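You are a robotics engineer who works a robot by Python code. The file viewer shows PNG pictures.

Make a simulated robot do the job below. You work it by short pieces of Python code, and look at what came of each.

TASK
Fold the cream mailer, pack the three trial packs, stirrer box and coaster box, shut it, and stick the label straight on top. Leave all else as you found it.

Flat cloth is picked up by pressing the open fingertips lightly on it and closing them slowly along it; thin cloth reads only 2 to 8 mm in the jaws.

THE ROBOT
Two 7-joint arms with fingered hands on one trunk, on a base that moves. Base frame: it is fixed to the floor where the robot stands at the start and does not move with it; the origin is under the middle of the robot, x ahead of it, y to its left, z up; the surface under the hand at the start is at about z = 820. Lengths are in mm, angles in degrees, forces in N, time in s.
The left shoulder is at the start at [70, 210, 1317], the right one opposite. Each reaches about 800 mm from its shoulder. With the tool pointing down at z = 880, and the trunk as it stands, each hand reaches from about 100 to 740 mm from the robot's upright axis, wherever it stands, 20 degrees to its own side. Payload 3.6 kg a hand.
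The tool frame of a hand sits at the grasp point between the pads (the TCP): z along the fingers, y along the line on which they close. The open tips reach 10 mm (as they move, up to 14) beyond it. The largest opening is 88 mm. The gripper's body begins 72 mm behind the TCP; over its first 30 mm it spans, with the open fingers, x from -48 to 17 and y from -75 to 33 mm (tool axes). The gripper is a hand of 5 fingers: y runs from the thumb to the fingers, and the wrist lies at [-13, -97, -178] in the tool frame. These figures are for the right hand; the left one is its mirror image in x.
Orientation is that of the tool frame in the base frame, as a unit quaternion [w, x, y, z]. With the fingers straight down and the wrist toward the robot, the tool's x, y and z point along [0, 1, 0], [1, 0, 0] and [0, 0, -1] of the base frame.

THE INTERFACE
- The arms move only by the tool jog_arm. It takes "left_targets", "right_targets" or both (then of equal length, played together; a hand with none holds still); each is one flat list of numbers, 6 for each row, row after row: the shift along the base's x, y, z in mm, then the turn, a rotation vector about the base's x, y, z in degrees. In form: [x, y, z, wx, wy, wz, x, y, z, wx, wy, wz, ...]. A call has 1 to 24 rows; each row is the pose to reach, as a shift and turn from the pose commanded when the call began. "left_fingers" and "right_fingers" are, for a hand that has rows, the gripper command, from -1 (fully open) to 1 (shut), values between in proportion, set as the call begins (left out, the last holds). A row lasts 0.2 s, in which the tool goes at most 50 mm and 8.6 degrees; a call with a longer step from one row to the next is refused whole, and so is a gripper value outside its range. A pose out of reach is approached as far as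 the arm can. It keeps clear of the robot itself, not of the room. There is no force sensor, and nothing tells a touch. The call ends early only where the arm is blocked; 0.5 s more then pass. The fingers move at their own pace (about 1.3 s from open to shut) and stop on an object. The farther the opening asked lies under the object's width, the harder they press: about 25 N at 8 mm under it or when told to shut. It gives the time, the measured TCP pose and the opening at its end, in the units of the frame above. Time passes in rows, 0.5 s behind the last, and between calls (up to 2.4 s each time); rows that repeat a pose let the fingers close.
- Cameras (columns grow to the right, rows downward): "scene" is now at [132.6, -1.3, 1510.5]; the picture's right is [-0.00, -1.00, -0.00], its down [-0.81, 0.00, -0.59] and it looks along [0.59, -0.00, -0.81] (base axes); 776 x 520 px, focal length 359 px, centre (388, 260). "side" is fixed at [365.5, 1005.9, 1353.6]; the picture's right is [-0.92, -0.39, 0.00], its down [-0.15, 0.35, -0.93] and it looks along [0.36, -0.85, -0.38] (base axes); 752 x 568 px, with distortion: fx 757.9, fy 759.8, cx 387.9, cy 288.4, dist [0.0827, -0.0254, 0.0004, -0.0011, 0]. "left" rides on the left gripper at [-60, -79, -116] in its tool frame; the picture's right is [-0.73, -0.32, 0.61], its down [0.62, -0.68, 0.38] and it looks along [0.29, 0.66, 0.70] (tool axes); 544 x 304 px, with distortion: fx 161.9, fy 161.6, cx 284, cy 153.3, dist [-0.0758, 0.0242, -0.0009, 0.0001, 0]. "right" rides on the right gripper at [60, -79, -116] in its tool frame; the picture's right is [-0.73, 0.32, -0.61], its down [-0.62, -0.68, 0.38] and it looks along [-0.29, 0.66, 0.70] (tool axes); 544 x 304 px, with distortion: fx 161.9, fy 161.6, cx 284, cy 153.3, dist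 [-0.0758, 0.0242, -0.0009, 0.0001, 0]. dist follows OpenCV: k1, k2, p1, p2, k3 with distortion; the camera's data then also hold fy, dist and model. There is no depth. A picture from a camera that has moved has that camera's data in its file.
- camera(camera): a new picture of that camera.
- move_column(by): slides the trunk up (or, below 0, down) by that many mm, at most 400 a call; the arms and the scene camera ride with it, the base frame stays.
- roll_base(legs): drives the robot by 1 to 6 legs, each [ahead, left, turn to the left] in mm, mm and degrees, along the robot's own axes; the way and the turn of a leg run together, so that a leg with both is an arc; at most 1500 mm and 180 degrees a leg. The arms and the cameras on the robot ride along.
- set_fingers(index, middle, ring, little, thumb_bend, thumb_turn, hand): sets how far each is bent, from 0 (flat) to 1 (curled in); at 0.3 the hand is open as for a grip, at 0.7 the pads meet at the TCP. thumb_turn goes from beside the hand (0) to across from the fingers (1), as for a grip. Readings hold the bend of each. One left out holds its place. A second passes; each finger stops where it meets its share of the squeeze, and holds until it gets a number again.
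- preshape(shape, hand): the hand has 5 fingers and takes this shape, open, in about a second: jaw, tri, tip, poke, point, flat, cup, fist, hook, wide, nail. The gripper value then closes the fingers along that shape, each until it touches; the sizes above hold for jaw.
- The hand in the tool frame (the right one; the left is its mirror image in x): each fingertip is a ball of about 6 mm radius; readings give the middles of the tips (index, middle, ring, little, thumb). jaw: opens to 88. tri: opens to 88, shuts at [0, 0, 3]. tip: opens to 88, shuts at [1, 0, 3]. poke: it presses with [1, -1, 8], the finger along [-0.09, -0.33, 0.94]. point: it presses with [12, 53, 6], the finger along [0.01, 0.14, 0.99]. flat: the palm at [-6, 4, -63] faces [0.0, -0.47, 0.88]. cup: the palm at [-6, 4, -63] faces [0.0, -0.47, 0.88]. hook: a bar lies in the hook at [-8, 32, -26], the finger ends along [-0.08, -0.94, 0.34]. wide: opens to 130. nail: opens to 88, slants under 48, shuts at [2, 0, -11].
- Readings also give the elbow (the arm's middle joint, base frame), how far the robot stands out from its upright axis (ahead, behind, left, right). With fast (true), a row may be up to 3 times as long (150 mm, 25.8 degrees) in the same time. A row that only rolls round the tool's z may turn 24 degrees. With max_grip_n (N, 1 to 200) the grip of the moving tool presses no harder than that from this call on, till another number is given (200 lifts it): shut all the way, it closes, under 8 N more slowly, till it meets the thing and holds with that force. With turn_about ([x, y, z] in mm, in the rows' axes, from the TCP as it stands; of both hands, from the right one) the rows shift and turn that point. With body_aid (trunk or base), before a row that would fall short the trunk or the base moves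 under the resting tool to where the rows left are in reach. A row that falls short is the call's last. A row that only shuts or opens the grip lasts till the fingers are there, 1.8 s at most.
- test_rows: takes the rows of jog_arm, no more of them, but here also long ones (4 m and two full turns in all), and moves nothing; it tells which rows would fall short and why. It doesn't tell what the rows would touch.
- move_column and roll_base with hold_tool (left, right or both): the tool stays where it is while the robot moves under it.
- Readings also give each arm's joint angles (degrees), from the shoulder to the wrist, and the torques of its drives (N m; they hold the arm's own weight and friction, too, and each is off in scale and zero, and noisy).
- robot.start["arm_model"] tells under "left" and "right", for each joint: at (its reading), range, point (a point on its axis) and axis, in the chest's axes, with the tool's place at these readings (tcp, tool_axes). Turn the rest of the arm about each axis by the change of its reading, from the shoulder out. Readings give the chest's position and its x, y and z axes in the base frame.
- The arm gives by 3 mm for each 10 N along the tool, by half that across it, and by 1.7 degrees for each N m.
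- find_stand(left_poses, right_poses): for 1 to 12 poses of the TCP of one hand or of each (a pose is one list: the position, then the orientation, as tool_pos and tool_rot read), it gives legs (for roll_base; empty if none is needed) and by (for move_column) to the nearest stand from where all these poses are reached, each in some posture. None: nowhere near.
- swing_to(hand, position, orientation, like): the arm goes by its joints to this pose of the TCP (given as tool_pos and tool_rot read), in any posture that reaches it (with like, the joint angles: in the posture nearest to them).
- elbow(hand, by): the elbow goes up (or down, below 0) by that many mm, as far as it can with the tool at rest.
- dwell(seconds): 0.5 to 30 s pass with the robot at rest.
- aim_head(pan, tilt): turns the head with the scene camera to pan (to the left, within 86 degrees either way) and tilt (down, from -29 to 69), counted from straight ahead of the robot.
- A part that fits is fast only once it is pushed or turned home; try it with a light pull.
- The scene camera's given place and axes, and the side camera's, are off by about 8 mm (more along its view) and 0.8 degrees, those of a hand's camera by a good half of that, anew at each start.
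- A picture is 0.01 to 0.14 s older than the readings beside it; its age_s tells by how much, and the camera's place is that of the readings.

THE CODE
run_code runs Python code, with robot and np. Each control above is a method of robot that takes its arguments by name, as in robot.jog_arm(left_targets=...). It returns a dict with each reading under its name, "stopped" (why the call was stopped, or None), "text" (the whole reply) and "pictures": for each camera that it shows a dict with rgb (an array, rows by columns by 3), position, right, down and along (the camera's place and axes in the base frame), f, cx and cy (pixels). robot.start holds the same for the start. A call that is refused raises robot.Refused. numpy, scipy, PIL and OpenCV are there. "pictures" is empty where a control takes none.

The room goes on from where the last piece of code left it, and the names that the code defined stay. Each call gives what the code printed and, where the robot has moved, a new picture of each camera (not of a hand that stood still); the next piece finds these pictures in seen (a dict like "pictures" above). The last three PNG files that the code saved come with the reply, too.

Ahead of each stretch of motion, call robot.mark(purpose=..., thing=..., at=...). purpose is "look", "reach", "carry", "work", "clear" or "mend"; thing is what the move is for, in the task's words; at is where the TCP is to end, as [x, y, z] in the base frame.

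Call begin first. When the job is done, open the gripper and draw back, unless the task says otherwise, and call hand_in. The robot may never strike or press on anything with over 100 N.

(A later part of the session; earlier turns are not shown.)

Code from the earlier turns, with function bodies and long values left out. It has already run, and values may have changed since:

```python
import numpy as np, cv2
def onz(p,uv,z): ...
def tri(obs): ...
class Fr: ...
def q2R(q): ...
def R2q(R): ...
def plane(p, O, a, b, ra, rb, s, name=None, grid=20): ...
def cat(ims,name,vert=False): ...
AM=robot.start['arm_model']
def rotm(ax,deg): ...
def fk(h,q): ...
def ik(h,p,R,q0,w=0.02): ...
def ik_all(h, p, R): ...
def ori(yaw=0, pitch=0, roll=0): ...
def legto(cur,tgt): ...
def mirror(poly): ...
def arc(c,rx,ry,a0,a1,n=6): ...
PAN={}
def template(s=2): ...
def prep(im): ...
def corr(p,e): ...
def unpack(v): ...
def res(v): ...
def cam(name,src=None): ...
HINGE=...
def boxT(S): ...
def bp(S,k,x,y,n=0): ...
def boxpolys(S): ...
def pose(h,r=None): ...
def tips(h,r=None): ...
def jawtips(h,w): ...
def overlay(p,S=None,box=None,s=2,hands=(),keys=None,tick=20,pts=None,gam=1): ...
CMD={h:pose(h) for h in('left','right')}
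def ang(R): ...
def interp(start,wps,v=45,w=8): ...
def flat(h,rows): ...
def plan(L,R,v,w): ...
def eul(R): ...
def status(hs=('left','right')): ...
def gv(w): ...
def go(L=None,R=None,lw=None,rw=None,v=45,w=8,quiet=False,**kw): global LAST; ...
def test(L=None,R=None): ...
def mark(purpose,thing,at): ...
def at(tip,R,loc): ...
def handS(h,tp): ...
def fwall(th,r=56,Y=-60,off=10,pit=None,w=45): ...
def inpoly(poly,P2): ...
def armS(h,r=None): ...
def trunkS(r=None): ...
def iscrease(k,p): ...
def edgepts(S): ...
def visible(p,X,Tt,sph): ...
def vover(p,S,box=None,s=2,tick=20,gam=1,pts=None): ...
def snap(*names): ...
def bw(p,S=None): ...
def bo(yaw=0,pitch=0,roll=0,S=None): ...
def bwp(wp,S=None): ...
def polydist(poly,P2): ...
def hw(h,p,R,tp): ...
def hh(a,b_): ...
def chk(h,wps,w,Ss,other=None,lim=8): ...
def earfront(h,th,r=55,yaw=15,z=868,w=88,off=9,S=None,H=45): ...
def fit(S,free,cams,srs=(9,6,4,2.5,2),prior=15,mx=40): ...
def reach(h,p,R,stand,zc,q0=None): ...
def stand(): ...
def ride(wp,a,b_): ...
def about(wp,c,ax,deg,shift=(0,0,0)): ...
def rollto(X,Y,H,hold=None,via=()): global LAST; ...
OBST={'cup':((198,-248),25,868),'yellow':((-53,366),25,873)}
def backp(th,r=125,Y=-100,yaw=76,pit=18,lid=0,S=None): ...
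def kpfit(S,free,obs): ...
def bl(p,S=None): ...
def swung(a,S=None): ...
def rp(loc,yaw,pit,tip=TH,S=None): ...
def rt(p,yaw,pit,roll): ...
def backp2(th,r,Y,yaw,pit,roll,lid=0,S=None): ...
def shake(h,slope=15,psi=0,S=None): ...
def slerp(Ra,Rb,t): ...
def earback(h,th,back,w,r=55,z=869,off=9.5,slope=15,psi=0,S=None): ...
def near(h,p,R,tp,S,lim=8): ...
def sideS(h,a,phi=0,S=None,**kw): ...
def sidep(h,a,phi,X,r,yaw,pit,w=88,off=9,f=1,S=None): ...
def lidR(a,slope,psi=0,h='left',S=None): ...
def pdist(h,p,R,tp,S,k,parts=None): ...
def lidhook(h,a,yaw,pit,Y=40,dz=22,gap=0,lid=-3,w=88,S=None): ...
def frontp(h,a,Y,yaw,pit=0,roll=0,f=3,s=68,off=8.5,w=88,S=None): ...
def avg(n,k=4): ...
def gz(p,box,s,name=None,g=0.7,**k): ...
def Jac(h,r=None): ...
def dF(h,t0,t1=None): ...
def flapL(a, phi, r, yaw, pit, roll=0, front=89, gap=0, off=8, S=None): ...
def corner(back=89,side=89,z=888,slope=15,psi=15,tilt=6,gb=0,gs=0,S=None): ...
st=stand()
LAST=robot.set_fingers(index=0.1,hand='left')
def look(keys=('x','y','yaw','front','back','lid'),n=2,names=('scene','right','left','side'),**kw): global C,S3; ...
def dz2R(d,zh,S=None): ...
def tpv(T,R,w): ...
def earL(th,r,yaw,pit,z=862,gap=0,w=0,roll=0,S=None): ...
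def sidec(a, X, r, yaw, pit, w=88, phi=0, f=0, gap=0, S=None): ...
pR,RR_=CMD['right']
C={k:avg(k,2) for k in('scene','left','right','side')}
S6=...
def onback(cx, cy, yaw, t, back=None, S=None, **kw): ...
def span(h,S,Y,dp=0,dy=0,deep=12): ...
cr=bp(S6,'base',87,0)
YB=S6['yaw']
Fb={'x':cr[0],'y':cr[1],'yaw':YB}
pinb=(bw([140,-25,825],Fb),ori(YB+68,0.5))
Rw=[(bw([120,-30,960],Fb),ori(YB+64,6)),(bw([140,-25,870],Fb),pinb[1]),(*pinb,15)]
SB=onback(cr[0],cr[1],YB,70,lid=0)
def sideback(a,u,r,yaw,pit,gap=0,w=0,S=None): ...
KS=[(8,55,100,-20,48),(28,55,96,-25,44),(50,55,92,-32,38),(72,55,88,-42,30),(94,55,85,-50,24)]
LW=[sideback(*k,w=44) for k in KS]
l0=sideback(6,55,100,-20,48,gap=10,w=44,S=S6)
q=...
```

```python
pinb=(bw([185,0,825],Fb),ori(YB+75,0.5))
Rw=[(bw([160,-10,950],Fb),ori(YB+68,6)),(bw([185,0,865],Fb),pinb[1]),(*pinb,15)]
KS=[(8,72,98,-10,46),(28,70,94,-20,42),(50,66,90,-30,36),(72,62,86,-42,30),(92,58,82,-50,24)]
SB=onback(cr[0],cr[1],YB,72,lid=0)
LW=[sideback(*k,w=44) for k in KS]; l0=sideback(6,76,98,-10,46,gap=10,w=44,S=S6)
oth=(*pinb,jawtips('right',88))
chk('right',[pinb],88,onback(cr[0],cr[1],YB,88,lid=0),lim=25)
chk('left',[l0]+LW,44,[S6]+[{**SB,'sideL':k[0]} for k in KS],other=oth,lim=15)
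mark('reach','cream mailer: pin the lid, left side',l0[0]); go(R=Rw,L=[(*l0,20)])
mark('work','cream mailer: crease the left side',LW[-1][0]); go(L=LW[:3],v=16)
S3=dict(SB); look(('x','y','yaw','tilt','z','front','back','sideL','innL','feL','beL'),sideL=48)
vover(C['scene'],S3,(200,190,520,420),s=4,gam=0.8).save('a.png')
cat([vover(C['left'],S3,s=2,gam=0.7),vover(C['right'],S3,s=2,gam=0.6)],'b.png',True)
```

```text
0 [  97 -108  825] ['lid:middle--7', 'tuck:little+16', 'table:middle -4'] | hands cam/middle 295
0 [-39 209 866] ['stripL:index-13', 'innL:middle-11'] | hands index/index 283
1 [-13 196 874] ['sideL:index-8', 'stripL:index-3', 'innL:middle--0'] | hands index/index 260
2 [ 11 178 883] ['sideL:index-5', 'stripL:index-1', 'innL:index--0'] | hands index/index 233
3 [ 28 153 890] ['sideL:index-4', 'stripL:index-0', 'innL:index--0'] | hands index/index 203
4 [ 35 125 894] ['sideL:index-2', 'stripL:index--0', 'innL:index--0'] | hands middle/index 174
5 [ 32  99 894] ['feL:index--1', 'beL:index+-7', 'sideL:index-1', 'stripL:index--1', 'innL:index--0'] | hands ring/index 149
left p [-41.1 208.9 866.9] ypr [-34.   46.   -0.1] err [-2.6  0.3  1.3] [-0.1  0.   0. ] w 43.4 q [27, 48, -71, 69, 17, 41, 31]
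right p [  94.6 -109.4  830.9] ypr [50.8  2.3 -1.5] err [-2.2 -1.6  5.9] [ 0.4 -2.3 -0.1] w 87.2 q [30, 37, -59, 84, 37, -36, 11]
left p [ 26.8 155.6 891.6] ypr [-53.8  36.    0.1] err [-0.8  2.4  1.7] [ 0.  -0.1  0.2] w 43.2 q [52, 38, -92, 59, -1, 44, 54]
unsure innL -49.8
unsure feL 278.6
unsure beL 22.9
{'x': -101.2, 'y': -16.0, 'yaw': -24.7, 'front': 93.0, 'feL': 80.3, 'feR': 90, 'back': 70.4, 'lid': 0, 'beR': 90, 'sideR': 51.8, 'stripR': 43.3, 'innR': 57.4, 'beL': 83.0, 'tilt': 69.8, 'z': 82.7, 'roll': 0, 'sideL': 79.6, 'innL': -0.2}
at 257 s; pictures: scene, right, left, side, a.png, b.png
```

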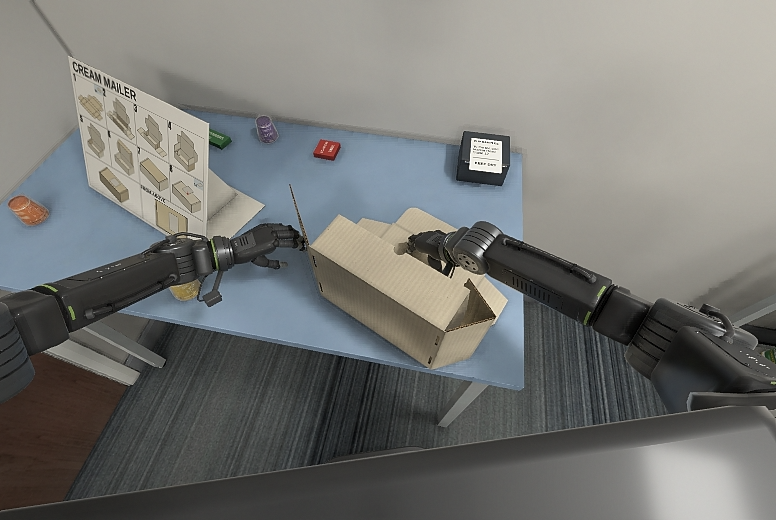

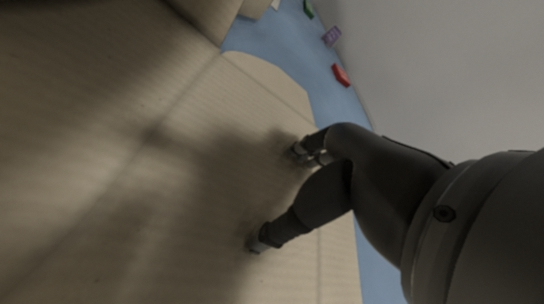

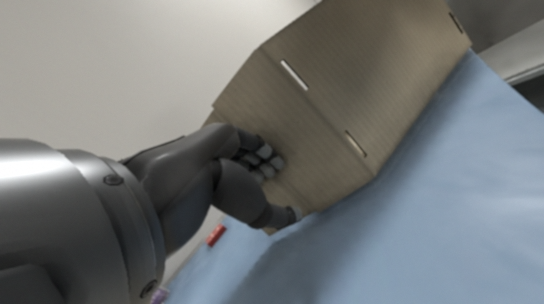

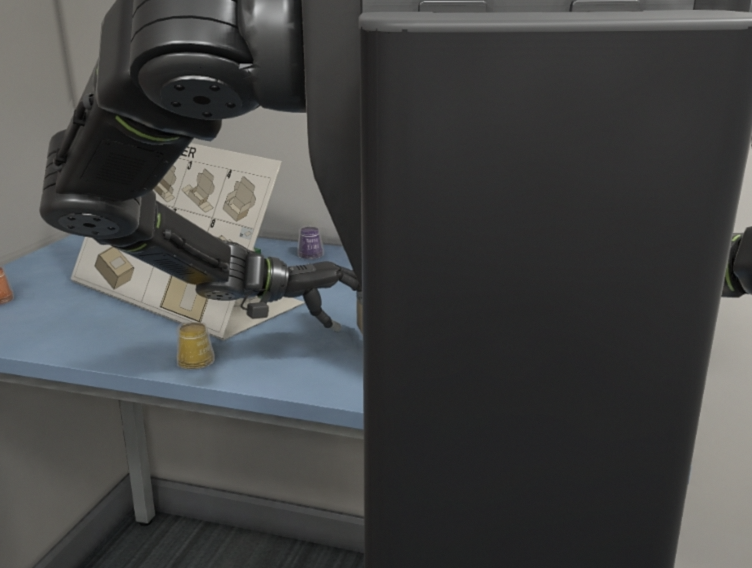

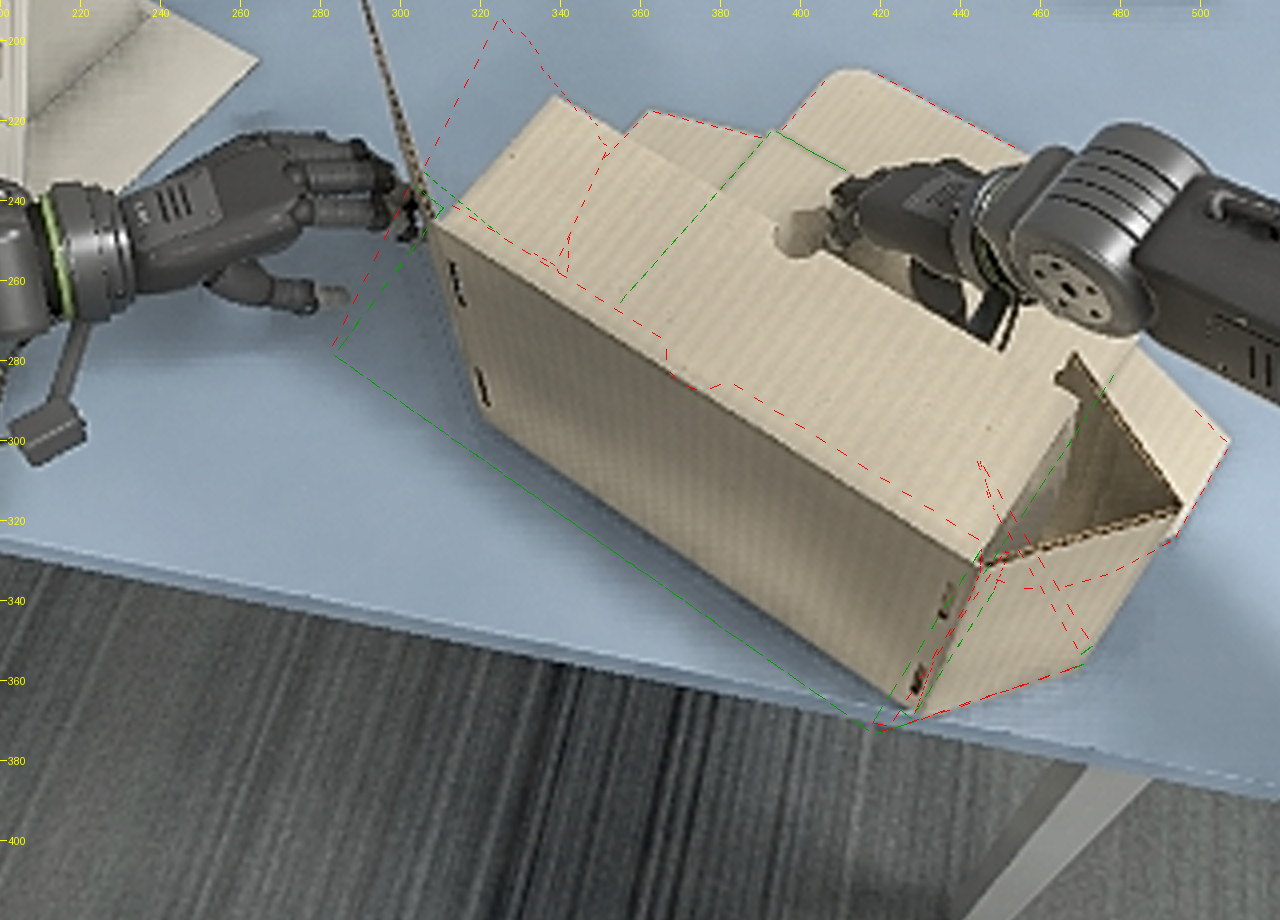

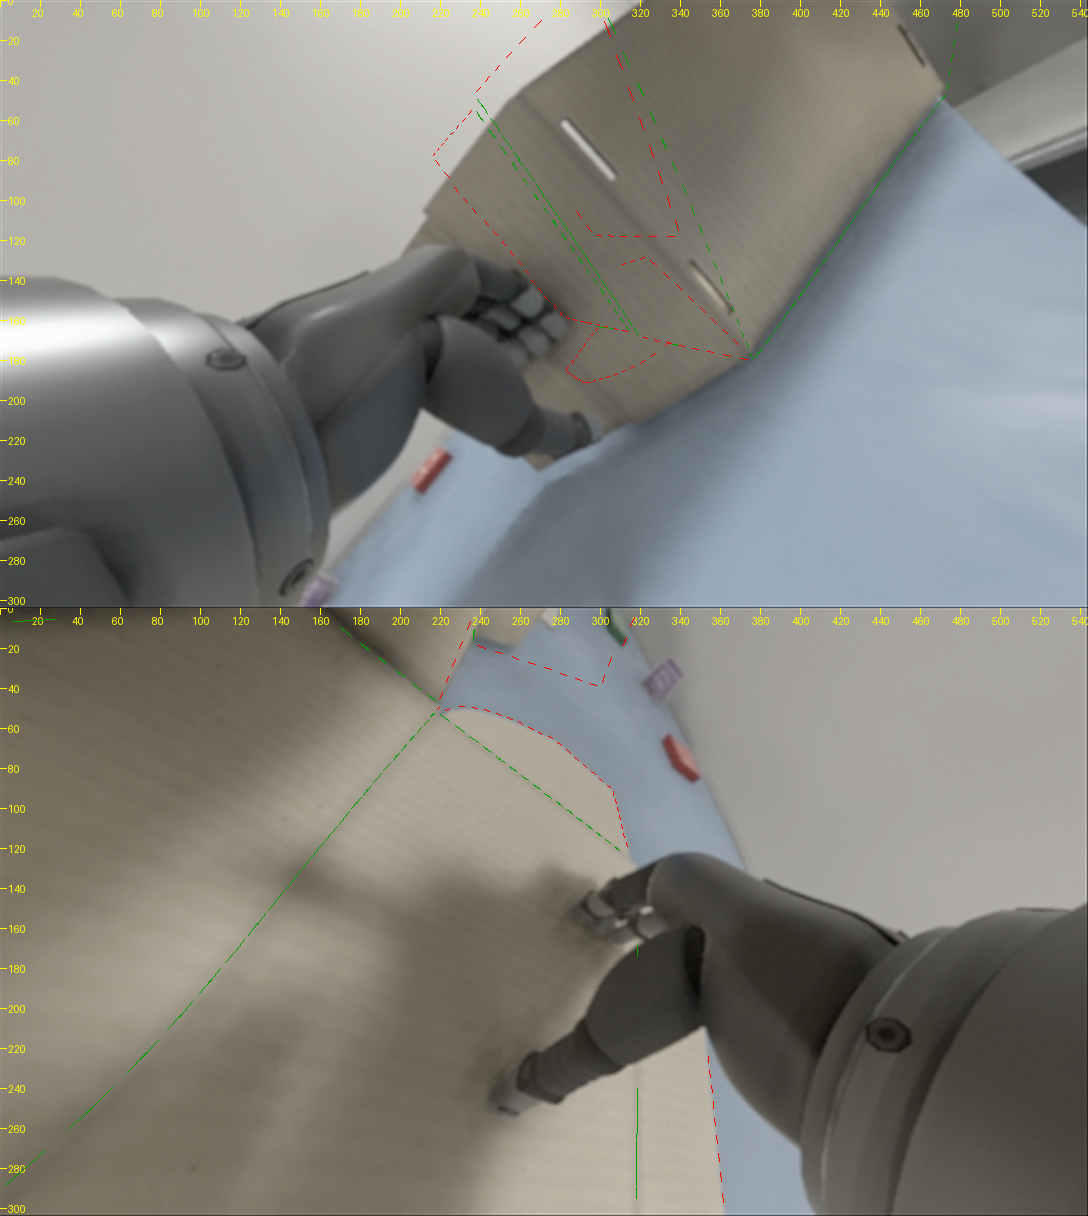

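```python
import inspect
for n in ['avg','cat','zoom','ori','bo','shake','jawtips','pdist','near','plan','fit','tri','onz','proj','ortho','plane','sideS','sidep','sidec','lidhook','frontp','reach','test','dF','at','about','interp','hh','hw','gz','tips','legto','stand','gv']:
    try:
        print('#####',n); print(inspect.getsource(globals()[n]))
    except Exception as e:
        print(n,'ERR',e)
print(HINGE); print(PAN); print(S6); print(OBST)
C={k:avg(k,2) for k in('scene','side','left','right')}
Sx=onback(cr[0],cr[1],YB,90,lid=0,front=83,sideL=33)
vover(C['scene'],Sx,(200,100,620,480),2.5).save('a.png')
vover(C['side'],Sx,None,1.5).save('b.png')
cat([vover(C['left'],Sx,None,1.8),vover(C['right'],Sx,None,1.8)],'c.png',True)
```

```text
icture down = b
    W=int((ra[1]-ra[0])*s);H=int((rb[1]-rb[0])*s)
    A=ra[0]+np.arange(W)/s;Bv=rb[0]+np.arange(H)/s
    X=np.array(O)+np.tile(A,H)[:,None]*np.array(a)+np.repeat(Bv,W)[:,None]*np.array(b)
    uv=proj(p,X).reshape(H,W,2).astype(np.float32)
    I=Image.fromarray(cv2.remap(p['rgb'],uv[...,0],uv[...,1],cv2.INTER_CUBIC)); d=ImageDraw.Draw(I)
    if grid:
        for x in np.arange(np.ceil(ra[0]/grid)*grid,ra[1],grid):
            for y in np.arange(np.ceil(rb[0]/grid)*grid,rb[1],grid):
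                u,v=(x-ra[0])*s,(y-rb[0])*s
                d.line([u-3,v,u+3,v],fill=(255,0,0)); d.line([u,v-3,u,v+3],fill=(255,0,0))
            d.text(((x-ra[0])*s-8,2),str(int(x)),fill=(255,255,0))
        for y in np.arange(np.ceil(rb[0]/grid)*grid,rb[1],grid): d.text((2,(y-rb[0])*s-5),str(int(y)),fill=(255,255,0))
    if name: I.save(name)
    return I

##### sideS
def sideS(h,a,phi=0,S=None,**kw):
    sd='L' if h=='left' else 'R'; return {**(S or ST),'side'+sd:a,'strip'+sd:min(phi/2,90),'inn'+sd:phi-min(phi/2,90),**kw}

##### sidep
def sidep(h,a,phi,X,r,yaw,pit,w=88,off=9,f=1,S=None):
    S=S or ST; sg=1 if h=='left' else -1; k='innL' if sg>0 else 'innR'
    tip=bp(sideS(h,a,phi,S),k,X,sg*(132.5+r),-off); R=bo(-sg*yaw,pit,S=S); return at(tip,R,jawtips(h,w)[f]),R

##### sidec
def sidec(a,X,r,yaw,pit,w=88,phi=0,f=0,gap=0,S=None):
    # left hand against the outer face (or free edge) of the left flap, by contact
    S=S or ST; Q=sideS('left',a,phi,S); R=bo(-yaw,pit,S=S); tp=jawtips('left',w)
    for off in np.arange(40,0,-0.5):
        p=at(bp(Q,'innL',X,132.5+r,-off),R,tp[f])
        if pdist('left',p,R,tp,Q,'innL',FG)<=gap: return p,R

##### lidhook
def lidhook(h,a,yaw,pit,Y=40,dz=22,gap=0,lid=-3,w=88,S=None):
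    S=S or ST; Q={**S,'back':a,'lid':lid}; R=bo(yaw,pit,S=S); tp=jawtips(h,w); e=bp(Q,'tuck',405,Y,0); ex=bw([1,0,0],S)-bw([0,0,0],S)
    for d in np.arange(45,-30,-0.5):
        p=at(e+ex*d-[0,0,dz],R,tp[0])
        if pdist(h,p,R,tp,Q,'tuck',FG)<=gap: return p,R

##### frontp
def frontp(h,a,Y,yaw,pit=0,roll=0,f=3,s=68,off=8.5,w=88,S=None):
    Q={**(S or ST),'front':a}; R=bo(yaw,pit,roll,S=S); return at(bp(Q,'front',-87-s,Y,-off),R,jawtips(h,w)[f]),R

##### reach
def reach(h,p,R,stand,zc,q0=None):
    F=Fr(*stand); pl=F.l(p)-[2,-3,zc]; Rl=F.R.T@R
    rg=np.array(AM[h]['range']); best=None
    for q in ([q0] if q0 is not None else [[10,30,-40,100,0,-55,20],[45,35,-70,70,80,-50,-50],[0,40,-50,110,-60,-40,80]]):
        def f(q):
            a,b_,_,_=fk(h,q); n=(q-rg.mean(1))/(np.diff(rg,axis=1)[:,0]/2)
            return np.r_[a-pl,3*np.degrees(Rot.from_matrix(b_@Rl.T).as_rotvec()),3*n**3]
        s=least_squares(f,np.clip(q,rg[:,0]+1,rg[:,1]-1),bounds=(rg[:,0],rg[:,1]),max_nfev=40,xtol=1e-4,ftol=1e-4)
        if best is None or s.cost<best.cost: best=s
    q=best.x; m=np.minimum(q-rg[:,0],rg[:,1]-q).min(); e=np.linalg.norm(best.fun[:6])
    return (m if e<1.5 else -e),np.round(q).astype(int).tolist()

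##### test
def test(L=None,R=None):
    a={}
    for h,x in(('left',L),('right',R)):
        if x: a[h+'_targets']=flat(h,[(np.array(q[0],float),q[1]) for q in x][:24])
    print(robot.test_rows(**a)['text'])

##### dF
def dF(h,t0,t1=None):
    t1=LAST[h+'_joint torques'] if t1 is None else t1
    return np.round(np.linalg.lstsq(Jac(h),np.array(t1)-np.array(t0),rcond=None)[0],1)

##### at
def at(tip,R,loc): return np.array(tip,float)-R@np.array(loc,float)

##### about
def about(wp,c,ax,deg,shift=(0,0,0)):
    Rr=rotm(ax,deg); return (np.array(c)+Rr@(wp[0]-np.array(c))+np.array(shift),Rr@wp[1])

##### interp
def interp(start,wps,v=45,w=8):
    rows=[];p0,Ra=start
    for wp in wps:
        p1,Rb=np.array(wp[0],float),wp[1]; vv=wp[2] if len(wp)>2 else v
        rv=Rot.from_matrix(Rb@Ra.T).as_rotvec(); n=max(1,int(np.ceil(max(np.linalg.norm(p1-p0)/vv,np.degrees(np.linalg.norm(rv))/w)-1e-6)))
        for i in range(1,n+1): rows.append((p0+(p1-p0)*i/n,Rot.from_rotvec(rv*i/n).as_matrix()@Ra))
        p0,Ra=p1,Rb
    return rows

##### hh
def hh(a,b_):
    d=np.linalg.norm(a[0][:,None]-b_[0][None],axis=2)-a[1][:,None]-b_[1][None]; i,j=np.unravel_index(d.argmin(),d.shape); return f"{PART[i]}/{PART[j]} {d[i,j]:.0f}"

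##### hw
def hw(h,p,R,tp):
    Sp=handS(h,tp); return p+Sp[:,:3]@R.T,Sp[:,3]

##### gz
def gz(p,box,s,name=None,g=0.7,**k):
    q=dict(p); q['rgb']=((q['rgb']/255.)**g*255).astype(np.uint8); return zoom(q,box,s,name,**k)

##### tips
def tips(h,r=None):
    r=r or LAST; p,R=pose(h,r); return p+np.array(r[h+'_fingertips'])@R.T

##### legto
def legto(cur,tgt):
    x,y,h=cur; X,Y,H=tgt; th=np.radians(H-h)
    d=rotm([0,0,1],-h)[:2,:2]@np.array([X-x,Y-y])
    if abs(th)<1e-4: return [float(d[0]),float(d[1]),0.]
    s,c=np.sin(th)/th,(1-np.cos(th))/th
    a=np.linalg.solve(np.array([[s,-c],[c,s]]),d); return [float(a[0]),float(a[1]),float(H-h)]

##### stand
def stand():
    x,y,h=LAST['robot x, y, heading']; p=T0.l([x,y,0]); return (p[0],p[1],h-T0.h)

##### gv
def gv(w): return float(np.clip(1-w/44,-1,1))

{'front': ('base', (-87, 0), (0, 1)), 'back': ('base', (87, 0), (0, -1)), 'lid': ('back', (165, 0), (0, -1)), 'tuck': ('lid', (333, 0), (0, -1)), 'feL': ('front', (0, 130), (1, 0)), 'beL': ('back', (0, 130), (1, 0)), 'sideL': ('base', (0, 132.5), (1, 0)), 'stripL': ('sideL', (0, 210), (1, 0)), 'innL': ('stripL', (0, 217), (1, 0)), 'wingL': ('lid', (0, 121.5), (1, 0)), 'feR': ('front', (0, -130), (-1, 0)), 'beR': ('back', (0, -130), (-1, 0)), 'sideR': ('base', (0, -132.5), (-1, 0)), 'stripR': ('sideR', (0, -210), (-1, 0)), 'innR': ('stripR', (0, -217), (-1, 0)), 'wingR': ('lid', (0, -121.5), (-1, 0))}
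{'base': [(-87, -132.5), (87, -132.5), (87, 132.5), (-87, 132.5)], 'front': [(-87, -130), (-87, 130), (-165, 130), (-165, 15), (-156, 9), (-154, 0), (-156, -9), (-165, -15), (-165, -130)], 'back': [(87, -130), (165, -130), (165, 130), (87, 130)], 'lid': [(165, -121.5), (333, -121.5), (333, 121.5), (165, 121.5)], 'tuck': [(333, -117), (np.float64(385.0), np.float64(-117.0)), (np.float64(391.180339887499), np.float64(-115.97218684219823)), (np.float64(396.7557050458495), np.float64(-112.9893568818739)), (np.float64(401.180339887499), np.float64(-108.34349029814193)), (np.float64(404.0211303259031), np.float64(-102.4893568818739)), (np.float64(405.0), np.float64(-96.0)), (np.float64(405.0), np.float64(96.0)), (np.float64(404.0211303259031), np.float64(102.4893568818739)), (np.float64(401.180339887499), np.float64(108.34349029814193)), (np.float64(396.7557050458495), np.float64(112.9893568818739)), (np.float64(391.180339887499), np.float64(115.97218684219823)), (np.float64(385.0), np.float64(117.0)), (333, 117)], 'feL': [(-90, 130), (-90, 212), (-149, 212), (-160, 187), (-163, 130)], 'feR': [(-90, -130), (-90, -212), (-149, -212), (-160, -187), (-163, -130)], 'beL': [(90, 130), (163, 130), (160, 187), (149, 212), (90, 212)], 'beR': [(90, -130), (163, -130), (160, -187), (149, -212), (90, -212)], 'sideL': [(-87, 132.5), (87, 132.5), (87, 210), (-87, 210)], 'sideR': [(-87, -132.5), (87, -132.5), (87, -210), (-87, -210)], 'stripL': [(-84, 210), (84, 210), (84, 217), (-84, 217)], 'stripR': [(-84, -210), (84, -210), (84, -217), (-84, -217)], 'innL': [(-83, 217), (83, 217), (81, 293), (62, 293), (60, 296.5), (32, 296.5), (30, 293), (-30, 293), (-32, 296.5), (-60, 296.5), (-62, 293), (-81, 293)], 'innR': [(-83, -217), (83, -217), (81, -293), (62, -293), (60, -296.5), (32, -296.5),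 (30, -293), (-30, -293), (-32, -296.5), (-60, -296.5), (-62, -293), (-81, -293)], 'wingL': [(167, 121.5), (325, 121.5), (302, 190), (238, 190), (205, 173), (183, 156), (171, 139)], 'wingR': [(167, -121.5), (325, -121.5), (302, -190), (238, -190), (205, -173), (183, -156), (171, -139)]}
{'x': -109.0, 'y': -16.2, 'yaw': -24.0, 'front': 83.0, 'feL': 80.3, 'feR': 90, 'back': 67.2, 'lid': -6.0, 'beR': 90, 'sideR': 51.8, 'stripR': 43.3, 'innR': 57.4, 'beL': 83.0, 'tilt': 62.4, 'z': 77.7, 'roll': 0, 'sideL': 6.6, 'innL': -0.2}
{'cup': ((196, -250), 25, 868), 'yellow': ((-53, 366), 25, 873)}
at 257 s; pictures: a.png, b.png, c.png
```

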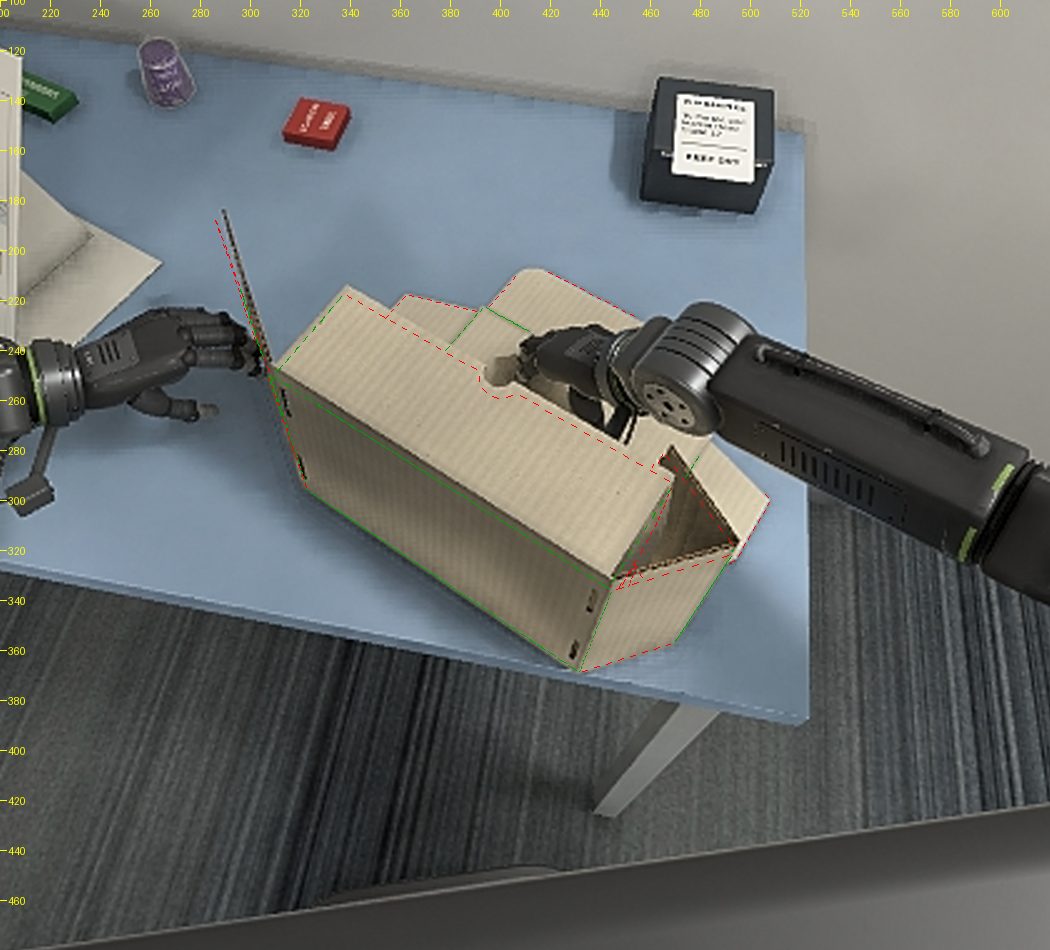

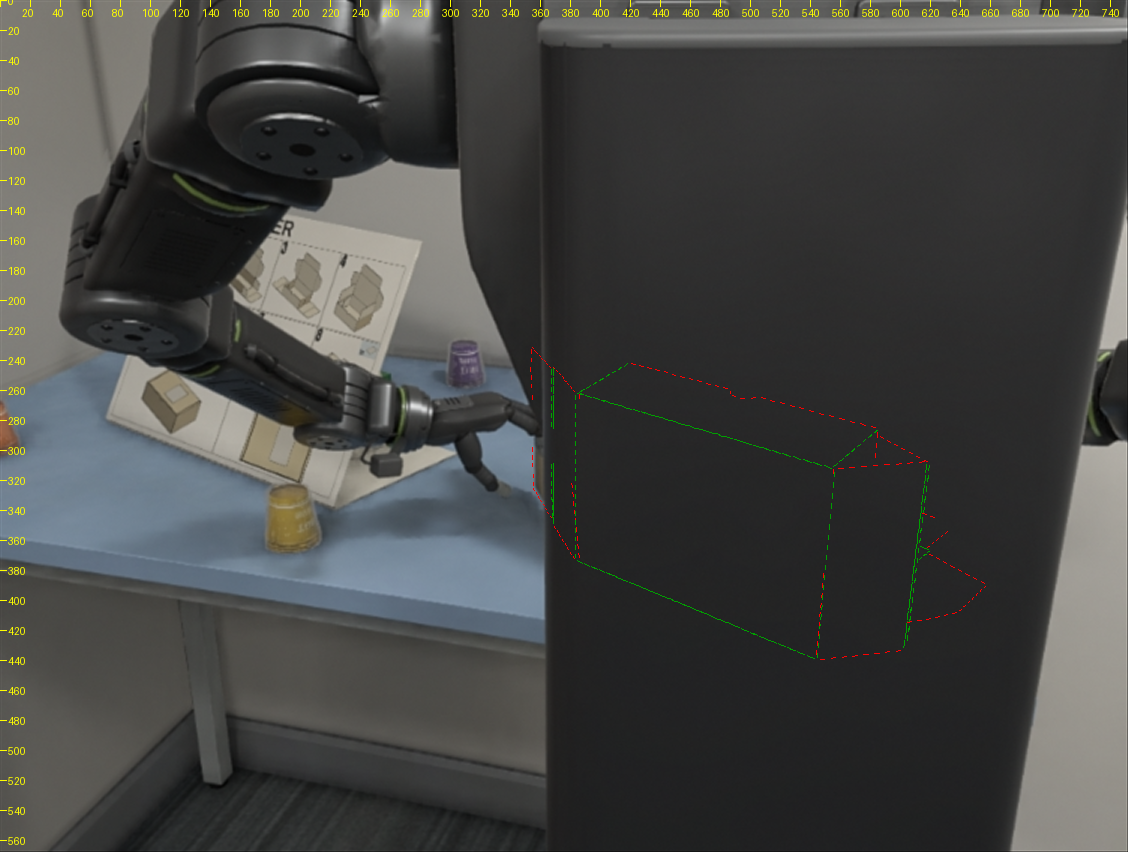

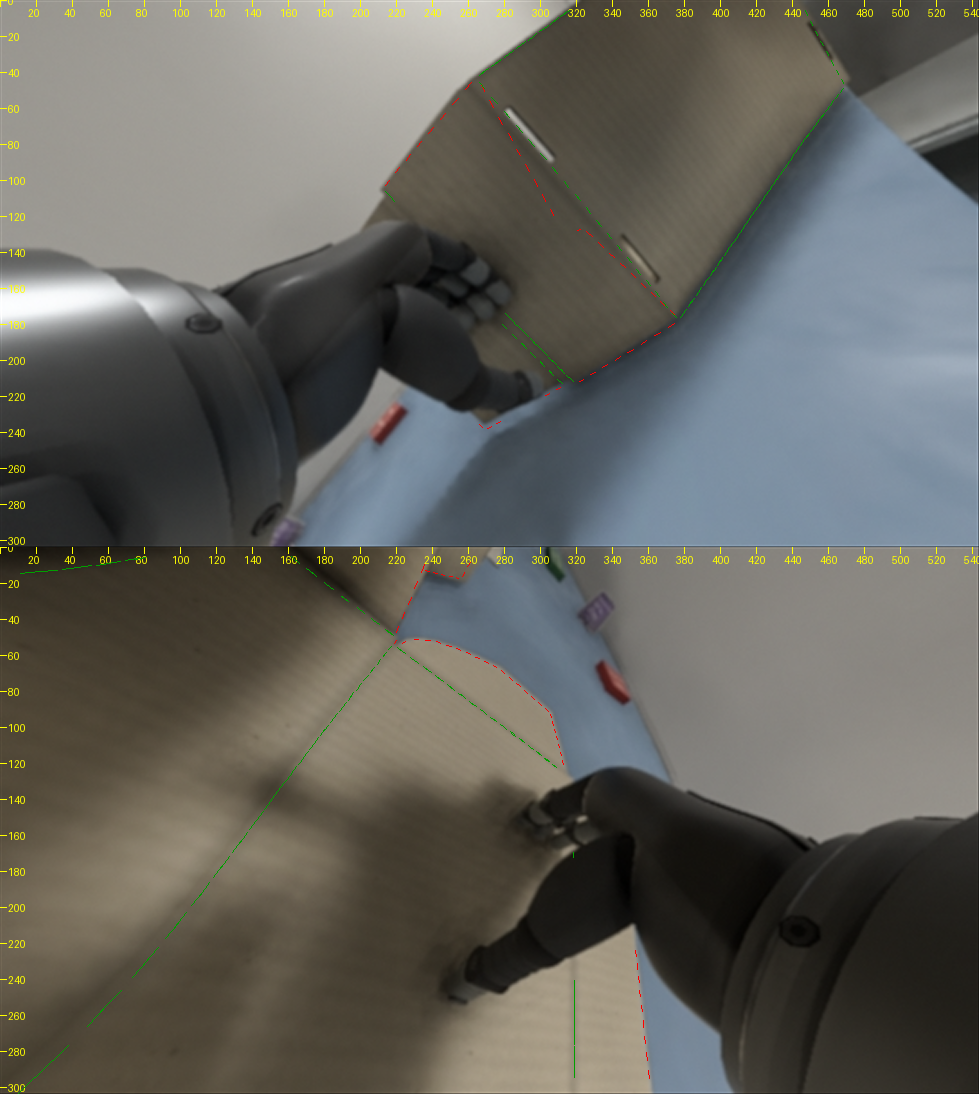

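```python
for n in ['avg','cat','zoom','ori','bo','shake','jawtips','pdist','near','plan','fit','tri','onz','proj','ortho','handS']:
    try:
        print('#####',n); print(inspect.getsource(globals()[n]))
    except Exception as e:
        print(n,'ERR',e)
Sx=fit(Sx,['x','y','z','yaw','tilt','front','sideL','sideR','innR'],[C['scene'],C['left'],C['right']]); print(Sx)
status()
```

```text
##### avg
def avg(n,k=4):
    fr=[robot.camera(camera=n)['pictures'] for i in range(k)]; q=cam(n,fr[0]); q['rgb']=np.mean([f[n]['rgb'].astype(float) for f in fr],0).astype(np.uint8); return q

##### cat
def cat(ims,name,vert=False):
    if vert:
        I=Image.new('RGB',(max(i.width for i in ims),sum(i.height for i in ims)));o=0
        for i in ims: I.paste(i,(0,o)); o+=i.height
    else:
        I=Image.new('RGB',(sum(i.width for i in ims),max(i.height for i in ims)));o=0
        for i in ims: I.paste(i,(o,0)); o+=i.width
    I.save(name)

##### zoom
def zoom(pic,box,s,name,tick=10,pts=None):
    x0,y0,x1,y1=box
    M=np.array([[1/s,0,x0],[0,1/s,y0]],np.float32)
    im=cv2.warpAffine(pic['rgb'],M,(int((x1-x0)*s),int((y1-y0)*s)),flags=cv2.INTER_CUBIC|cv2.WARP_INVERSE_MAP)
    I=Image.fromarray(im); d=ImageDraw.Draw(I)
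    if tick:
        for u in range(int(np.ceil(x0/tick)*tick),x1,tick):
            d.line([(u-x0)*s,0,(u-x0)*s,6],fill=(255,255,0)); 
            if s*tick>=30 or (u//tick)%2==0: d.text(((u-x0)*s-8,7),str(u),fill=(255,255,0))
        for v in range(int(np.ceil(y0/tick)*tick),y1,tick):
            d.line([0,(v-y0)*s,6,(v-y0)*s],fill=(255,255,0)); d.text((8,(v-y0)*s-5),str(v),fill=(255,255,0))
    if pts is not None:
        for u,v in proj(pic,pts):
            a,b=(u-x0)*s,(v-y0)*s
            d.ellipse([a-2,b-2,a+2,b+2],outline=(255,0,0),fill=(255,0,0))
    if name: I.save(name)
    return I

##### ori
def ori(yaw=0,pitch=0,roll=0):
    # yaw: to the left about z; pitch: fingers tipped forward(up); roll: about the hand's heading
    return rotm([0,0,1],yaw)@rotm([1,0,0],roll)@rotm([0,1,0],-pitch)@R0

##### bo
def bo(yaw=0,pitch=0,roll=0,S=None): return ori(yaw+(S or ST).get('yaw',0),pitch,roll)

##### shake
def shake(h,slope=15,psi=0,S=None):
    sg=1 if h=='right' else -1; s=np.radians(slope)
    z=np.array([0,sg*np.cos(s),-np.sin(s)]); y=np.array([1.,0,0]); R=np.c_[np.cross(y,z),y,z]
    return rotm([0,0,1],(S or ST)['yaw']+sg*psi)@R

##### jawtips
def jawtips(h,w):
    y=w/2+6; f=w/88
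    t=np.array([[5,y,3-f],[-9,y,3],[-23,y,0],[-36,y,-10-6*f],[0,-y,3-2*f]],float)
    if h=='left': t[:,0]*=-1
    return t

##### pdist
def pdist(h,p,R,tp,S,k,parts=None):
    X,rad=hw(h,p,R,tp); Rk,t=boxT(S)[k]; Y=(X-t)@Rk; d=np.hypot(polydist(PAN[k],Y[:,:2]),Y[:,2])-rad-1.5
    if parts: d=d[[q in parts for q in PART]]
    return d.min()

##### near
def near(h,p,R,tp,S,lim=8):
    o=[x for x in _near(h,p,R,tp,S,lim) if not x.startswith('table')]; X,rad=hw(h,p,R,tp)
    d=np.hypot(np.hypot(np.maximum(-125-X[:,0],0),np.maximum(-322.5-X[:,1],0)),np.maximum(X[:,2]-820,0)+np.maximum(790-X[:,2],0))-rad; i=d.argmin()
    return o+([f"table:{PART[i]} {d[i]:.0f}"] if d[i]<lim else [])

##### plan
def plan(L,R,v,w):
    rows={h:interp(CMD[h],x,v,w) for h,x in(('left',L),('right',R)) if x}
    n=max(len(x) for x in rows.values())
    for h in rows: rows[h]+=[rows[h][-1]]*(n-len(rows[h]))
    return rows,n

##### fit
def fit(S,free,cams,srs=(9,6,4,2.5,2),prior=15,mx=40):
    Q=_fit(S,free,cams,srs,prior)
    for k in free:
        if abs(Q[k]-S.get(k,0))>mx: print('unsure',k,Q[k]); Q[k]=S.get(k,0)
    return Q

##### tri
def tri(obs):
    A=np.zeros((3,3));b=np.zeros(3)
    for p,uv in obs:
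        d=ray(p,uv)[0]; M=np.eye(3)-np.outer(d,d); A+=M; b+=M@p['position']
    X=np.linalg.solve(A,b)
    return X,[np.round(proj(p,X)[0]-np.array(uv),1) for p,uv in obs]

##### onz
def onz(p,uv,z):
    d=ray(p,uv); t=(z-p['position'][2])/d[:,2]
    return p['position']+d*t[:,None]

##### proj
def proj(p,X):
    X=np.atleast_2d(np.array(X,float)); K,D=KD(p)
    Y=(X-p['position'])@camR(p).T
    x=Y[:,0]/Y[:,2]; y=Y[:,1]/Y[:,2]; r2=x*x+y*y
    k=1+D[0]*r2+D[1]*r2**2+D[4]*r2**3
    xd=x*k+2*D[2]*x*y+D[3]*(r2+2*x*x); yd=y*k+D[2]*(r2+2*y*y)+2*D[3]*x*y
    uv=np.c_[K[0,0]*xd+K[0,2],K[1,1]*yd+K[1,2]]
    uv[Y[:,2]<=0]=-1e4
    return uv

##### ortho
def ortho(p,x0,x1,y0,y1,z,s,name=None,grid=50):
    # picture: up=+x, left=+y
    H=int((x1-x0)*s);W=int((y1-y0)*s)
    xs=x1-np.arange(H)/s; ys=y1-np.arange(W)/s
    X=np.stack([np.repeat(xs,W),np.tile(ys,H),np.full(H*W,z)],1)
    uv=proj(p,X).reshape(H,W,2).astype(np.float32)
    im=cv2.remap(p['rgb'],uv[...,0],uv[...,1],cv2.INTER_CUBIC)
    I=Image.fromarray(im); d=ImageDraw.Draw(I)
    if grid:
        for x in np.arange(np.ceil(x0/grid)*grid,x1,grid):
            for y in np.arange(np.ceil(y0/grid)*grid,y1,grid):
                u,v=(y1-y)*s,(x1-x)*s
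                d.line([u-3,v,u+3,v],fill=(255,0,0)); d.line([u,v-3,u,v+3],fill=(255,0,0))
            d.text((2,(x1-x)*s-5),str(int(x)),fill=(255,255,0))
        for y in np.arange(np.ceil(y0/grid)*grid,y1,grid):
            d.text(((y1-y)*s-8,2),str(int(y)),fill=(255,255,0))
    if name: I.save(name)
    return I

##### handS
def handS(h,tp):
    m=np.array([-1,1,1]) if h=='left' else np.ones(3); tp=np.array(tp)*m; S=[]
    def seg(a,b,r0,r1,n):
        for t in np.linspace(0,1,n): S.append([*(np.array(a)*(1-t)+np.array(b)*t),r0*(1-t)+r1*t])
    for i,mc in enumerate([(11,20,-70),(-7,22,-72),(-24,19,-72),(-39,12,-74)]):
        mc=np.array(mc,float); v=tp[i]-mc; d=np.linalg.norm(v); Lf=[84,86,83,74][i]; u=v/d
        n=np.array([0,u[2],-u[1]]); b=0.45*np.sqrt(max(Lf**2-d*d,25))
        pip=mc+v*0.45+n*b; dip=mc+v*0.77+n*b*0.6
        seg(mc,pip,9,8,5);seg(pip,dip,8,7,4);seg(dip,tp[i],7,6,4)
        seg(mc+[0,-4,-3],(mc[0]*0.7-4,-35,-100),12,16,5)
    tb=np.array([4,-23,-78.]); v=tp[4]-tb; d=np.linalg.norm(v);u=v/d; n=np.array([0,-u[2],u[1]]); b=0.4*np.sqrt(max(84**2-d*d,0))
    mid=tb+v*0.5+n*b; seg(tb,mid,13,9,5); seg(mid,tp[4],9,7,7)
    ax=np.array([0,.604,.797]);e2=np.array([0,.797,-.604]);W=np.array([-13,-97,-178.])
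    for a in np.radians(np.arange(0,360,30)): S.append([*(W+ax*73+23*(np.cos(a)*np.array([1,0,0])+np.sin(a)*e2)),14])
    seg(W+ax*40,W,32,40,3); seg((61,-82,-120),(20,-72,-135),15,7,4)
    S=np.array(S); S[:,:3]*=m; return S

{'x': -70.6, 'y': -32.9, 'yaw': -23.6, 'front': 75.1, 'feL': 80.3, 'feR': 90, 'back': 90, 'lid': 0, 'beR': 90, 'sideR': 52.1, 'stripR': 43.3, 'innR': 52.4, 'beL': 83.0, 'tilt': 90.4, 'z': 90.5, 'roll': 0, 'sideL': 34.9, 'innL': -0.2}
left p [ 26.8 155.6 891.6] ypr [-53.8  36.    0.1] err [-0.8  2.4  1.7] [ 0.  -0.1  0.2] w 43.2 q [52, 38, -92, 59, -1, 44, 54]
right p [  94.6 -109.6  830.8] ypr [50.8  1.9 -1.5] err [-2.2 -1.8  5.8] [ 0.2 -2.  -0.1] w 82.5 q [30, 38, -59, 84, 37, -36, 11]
at 257 s; pictures: none, as the robot has not moved
```

```python
st=stand(); print(st, AM['left']['range'], AM['right']['range'])
def rollA(S,al,w,ht=30,slope=10,X=0,gap=0,u=None):
    # right hand, thumb outside the right side wall, box on its back; al = turn of the jaw axis about the hinge
    Rb,tb=boxT(S)['base']; eu=Rb[:,1]; eh=Rb[:,2]; up=-Rb[:,0]
    a=np.radians(al); y=eu*np.cos(a)+eh*np.sin(a); z0=eu*np.sin(a)-eh*np.cos(a); s=np.radians(slope)
    z=z0*np.cos(s)-up*np.sin(s); R=np.c_[np.cross(y,z),y,z]
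    T=bp(S,'base',X,-132.5+(-8.5-gap if u is None else u),ht)
    return at(T,R,jawtips('right',w)[4]),R
for yawA in(-55,-65,-75):
  for zc in(1316,1396):
    SA=onback(50,-20,yawA,90,lid=0,front=90,sideL=50,sideR=90,stripR=48,innR=48)
    print('yaw',yawA,'zc',zc)
    for al,w in((45,70),(20,50),(0,12)):
        p,R=rollA(SA,al,w); print('  R',al,p.round(),reach('right',p,R,st,zc))
    for t,fr in((70,80),(90,90)):
        Q=onback(50,-20,yawA,t,lid=0,front=fr)
        for dp in(0,15):
            p,R=span('left',Q,30,dp=dp); print('  L',t,dp,p.round(),eul(R).round(),reach('left',p,R,st,zc))
```

```text
(np.float64(-448.2515138138537), np.float64(-120.42275683436476), 18.019999999999996) [[-66.0, 170.0], [-23.0, 147.0], [-147.0, 147.0], [2.0, 144.0], [-164.0, 164.0], [-81.0, 81.0], [-172.0, 172.0]] [[-66.0, 170.0], [-23.0, 147.0], [-147.0, 147.0], [2.0, 144.0], [-164.0, 164.0], [-81.0, 81.0], [-172.0, 172.0]]
yaw -55 zc 1316
  R 45 [  -8. -134.  910.] (np.float64(43.93688654430392), [-9, 45, -43, 100, 71, 26, 45])
  R 20 [ -18. -119.  910.] (np.float64(52.113426549388535), [13, 53, -63, 91, 29, 29, 95])
  R 0 [ -37. -121.  910.] (np.float64(37.651239432547655), [32, 53, -84, 81, 11, 43, 115])
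  L 70 0 [ 62.  15. 998.] [-55.  30.   0.] (np.float64(41.826912200128916), [39, 27, -53, 87, 92, -39, -51])
  L 70 15 [ 62.  15. 998.] [-55.  45.  -0.] (np.float64(54.61223635038938), [45, 32, -70, 81, -30, 26, 80])
  L 90 0 [ 97. -35. 988.] [-55.   0.   0.] (np.float64(33.12754693189848), [69, 12, -85, 70, 82, -48, -19])
  L 90 15 [ 97. -35. 988.] [-55.  15.  -0.] (np.float64(40.09294856253025), [57, 17, -73, 76, 81, -40, -30])
yaw -55 zc 1396
  R 45 [  -8. -134.  910.] (np.float64(47.70253188675701), [-4, 36, -47, 78, 48, 33, 67])
  R 20 [ -18. -119.  910.] (np.float64(39.47251757646974), [15, 41, -69, 67, 24, 42, 98])
  R 0 [ -37. -121.  910.] (np.float64(25.09272299569684), [26, 38, -79, 55, 5, 56, 115])
  L 70 0 [ 62.  15. 998.] [-55.  30.   0.] (np.float64(40.02924904747569), [32, 19, -47, 73, 96, -41, -71])
  L 70 15 [ 62.  15. 998.] [-55.  45.  -0.] (np.float64(45.06482235228102), [38, 24, -66, 64, -27, 36, 66])
  L 90 0 [ 97. -35. 988.] [-55.   0.   0.] (np.float64(29.670197992415005), [58, 7, -80, 58, 78, -45, -30])
  L 90 15 [ 97. -35. 988.] [-55.  15.  -0.] (np.float64(34.259013455197945), [48, 11, -68, 62, 84, -37, -47])
yaw -65 zc 1316
  R 45 [ -27. -122.  910.] (np.float64(40.05100362800553), [-14, 39, -42, 104, 86, 34, 24])
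  R 20 [ -34. -106.  910.] (np.float64(46.26371069260966), [3, 50, -58, 98, 54, 25, 65])
  R 0 [ -53. -104.  910.] (np.float64(48.448284243101064), [22, 54, -77, 91, 25, 33, 99])
  L 70 0 [ 68.  12. 998.] [-65.  30.   0.] (np.float64(46.4806094553814), [60, 29, -82, 76, -46, 35, 101])
  L 70 15 [ 68.  12. 998.] [-65.  45.   0.] (np.float64(39.47895685128753), [50, 27, -73, 70, -28, 42, 78])
  L 90 0 [ 94. -43. 988.] [-65.   0.   0.] (np.float64(30.364800874217337), [69, 9, -85, 65, 91, -51, -35])
  L 90 15 [ 94. -43. 988.] [-65.  15.   0.] (np.float64(35.40166410749113), [58, 14, -72, 69, 94, -46, -48])
yaw -65 zc 1396
  R 45 [ -27. -122.  910.] (np.float64(48.493588210699635), [-13, 27, -37, 82, 55, 33, 52])
  R 20 [ -34. -106.  910.] (np.float64(45.99639898139965), [5, 39, -61, 75, 37, 35, 81])
  R 0 [ -53. -104.  910.] (np.float64(36.96776974551171), [18, 41, -74, 67, 15, 44, 103])
  L 70 0 [ 68.  12. 998.] [-65.  30.   0.] (np.float64(41.28943907354357), [51, 22, -77, 61, -44, 40, 87])
  L 70 15 [ 68.  12. 998.] [-65.  45.   0.] (np.float64(30.208927736270574), [47, 18, -75, 49, -21, 51, 63])
  L 90 0 [ 94. -43. 988.] [-65.   0.   0.] (np.float64(26.80288322846164), [59, 4, -80, 52, 88, -48, -47])
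  L 90 15 [ 94. -43. 988.] [-65.  15.   0.] (np.float64(30.73842404557155), [50, 8, -68, 55, 95, -45, -64])
yaw -75 zc 1316
  R 45 [ -44. -107.  910.] (np.float64(39.05557059291465), [-20, 28, -39, 105, 89, 40, 13])
  R 20 [-48. -90. 910.] (np.float64(41.7408565655452), [-13, 38, -40, 102, 62, 19, 45])
  R 0 [-66. -85. 910.] (np.float64(46.4817504248452), [9, 50, -65, 98, 41, 25, 77])
  L 70 0 [ 73.   8. 998.] [-75.  30.   0.] (np.float64(32.818856146724315), [63, 23, -84, 64, -38, 48, 90])
  L 70 15 [ 73.   8. 998.] [-75.  45.   0.] (np.float64(24.591211036883763), [58, 21, -82, 55, -20, 56, 72])
  L 90 0 [ 89. -50. 988.] [-75.   0.   0.] (np.float64(26.42177972604709), [70, 7, -86, 60, 100, -55, -49])
  L 90 15 [ 89. -50. 988.] [-75.  15.  -0.] (np.float64(28.688074275553696), [61, 11, -74, 62, 105, -52, -63])
yaw -75 zc 1396
  R 45 [ -44. -107.  910.] (np.float64(39.59859581920256), [-15, 21, -40, 83, 69, 41, 35])
  R 20 [-48. -90. 910.] (np.float64(49.852970900783795), [-5, 32, -49, 80, 46, 31, 64])
  R 0 [-66. -85. 910.] (np.float64(45.164108025896695), [9, 39, -67, 75, 28, 36, 88])
  L 70 0 [ 73.   8. 998.] [-75.  30.   0.] (np.float64(27.24842396180251), [57, 14, -84, 45, -34, 54, 76])
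  L 70 15 [ 73.   8. 998.] [-75.  45.   0.] (np.float64(9.366699289301863), [54, 6, -83, 22, -16, 72, 59])
  L 90 0 [ 89. -50. 988.] [-75.   0.   0.] (np.float64(23.376659525041674), [61, 0, -81, 46, 96, -53, -61])
  L 90 15 [ 89. -50. 988.] [-75.  15.  -0.] (np.float64(26.37474892162772), [53, 3, -69, 45, 105, -53, -78])
at 257 s; pictures: none, as the robot has not moved
```

```python
YB=Sx['yaw']; SB={**Sx}
tp=tips('left'); Rk,t=boxT(Sx)['sideL']; print(((tp-t)@Rk).round(1))
LW=[]
for a,yaw in((50,-36),(65,-43),(78,-50),(92,-56)):
    p,R=sideback(a,75,72,yaw,36,w=44,S=Sx); LW.append((p,R)); print(a,p.round(),eul(R).round(),reach('left',p,R,st,1316))
chk('left',LW,44,[{**Sx,'sideL':a,'feL':90,'beL':90} for a in(50,65,78,92)],lim=15)
tq0=np.array(LAST['left_joint torques'])
```

```text
[[  5.4 202.8  -9.7]
 [  6.7 216.6 -11.8]
 [  3.2 229.6 -13.5]
 [ -5.2 242.2 -18.5]
 [ 39.4 204.3 -54.9]]
50 [ 35. 137. 885.] [-60.  36.   0.] (np.float64(28.541374450662936), [46, 31, -75, 51, -23, 52, 65])
65 [ 43. 121. 885.] [-67.  36.   0.] (np.float64(19.24880720024212), [51, 24, -82, 39, -20, 62, 62])
78 [ 46. 107. 885.] [-74.  36.   0.] (np.float64(6.962848141701343), [54, 14, -87, 22, -18, 74, 58])
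92 [ 46.  91. 885.] [-80.  36.   0.] (np.float64(-5.442601190524708), [55, 8, -89, 13, -20, 80, 57])
0 [ 35 137 885] ['sideL:index--0', 'stripL:middle-3', 'innL:middle-4'] | hands index/index 186
1 [ 43 121 885] ['sideL:index--0', 'stripL:middle-4', 'innL:middle-6'] | hands index/index 169
2 [ 46 107 885] ['sideL:index--0', 'stripL:middle-6', 'innL:middle-8'] | hands middle/index 153
3 [ 46  91 885] ['feL:index-3', 'beL:index--0', 'sideL:index--0', 'stripL:index-6', 'innL:middle-9'] | hands ring/index 138
at 257 s; pictures: none, as the robot has not moved
```

```python
for yaw in(-30,-40,-50):
  for pit in(10,20,30):
    p,R=sideback(92,85,66,yaw,pit,w=44,S=Sx); print(yaw,pit,p.round(),reach('left',p,R,st,1316),near('left',p,R,jawtips('left',44),{**Sx,'sideL':92,'feL':90,'beL':90},3))
```

```text
-30 10 [ 33. 101. 907.] (np.float64(38.52905641616957), [45, 33, -66, 80, 88, -42, -48]) ['feL:index-0', 'sideL:index--0']
-30 20 [ 32.  97. 903.] (np.float64(37.908856660509606), [34, 31, -52, 77, 95, -43, -64]) ['feL:index-0', 'sideL:index--0']
-30 30 [ 32.  93. 898.] (np.float64(49.24612087914615), [42, 36, -71, 73, -43, 32, 86]) ['feL:index--0', 'beL:index-2', 'sideL:index--0']
-40 10 [ 37. 104. 907.] (np.float64(31.778216016082283), [49, 31, -68, 71, 100, -49, -65]) ['feL:index-0', 'sideL:index--0']
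-40 20 [ 35.  98. 903.] (np.float64(29.593025512513584), [40, 29, -56, 68, 106, -51, -78]) ['feL:index-0', 'sideL:index--0']
-40 30 [ 35.  95. 898.] (np.float64(35.79863064542801), [48, 31, -76, 62, -37, 45, 78]) ['feL:index--0', 'beL:index-2', 'sideL:index--0']
-50 10 [ 41. 105. 907.] (np.float64(31.278691999402618), [62, 28, -89, 62, -55, 50, 97]) ['feL:index-0', 'sideL:index--0']
-50 20 [ 39. 100. 903.] (np.float64(28.746283560259627), [58, 28, -86, 56, -42, 52, 83]) ['feL:index--0', 'sideL:index--0']
-50 30 [ 38.  96. 898.] (np.float64(22.216580713901763), [55, 25, -86, 47, -28, 59, 69]) ['feL:index-0', 'beL:index-2', 'sideL:index--0']
at 257 s; pictures: none, as the robot has not moved
```

```python
LW=[]
for a,yaw,pit,u,r in((50,-32,34,83,69),(65,-34,32,84,68),(78,-36,31,85,67),(90,-38,30,85,66)):
    p,R=sideback(a,u,r,yaw,pit,w=44,S=Sx); LW.append((p,R,10))
mark('work','cream mailer, left side wall',LW[-1][0])
go(L=LW)
print(dF('left',tq0))
C={k:avg(k,2) for k in('scene','left','right')}
Sy=fit({**Sx,'sideL':89,'feL':89,'beL':89},['x','y','yaw','tilt','front','sideL','sideR'],[C['scene'],C['left'],C['right']]); print(Sy)
vover(C['scene'],Sy,(200,100,620,480),2.5).save('a.png')
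cat([vover(C['left'],Sy,None,1.8),vover(C['right'],Sy,None,1.8)],'c.png',True)
```

```text
left p [ 35.   98.6 899.9] ypr [-61.4  30.1   0. ] err [0.4 2.  2. ] [-0.1 -0.1  0.2] w 43.8 q [60, 33, -100, 64, -8, 38, 63]
[ 3.3 -1.9 -1.5]
{'x': -68.9, 'y': -32.1, 'yaw': -23.9, 'front': 75.0, 'feL': 89, 'feR': 90, 'back': 90, 'lid': 0, 'beR': 90, 'sideR': 51.7, 'stripR': 43.3, 'innR': 52.4, 'beL': 89, 'tilt': 90.6, 'z': 90.5, 'roll': 0, 'sideL': 91.2, 'innL': -0.2}
at 259 s; pictures: scene, left, side, a.png, c.png
```

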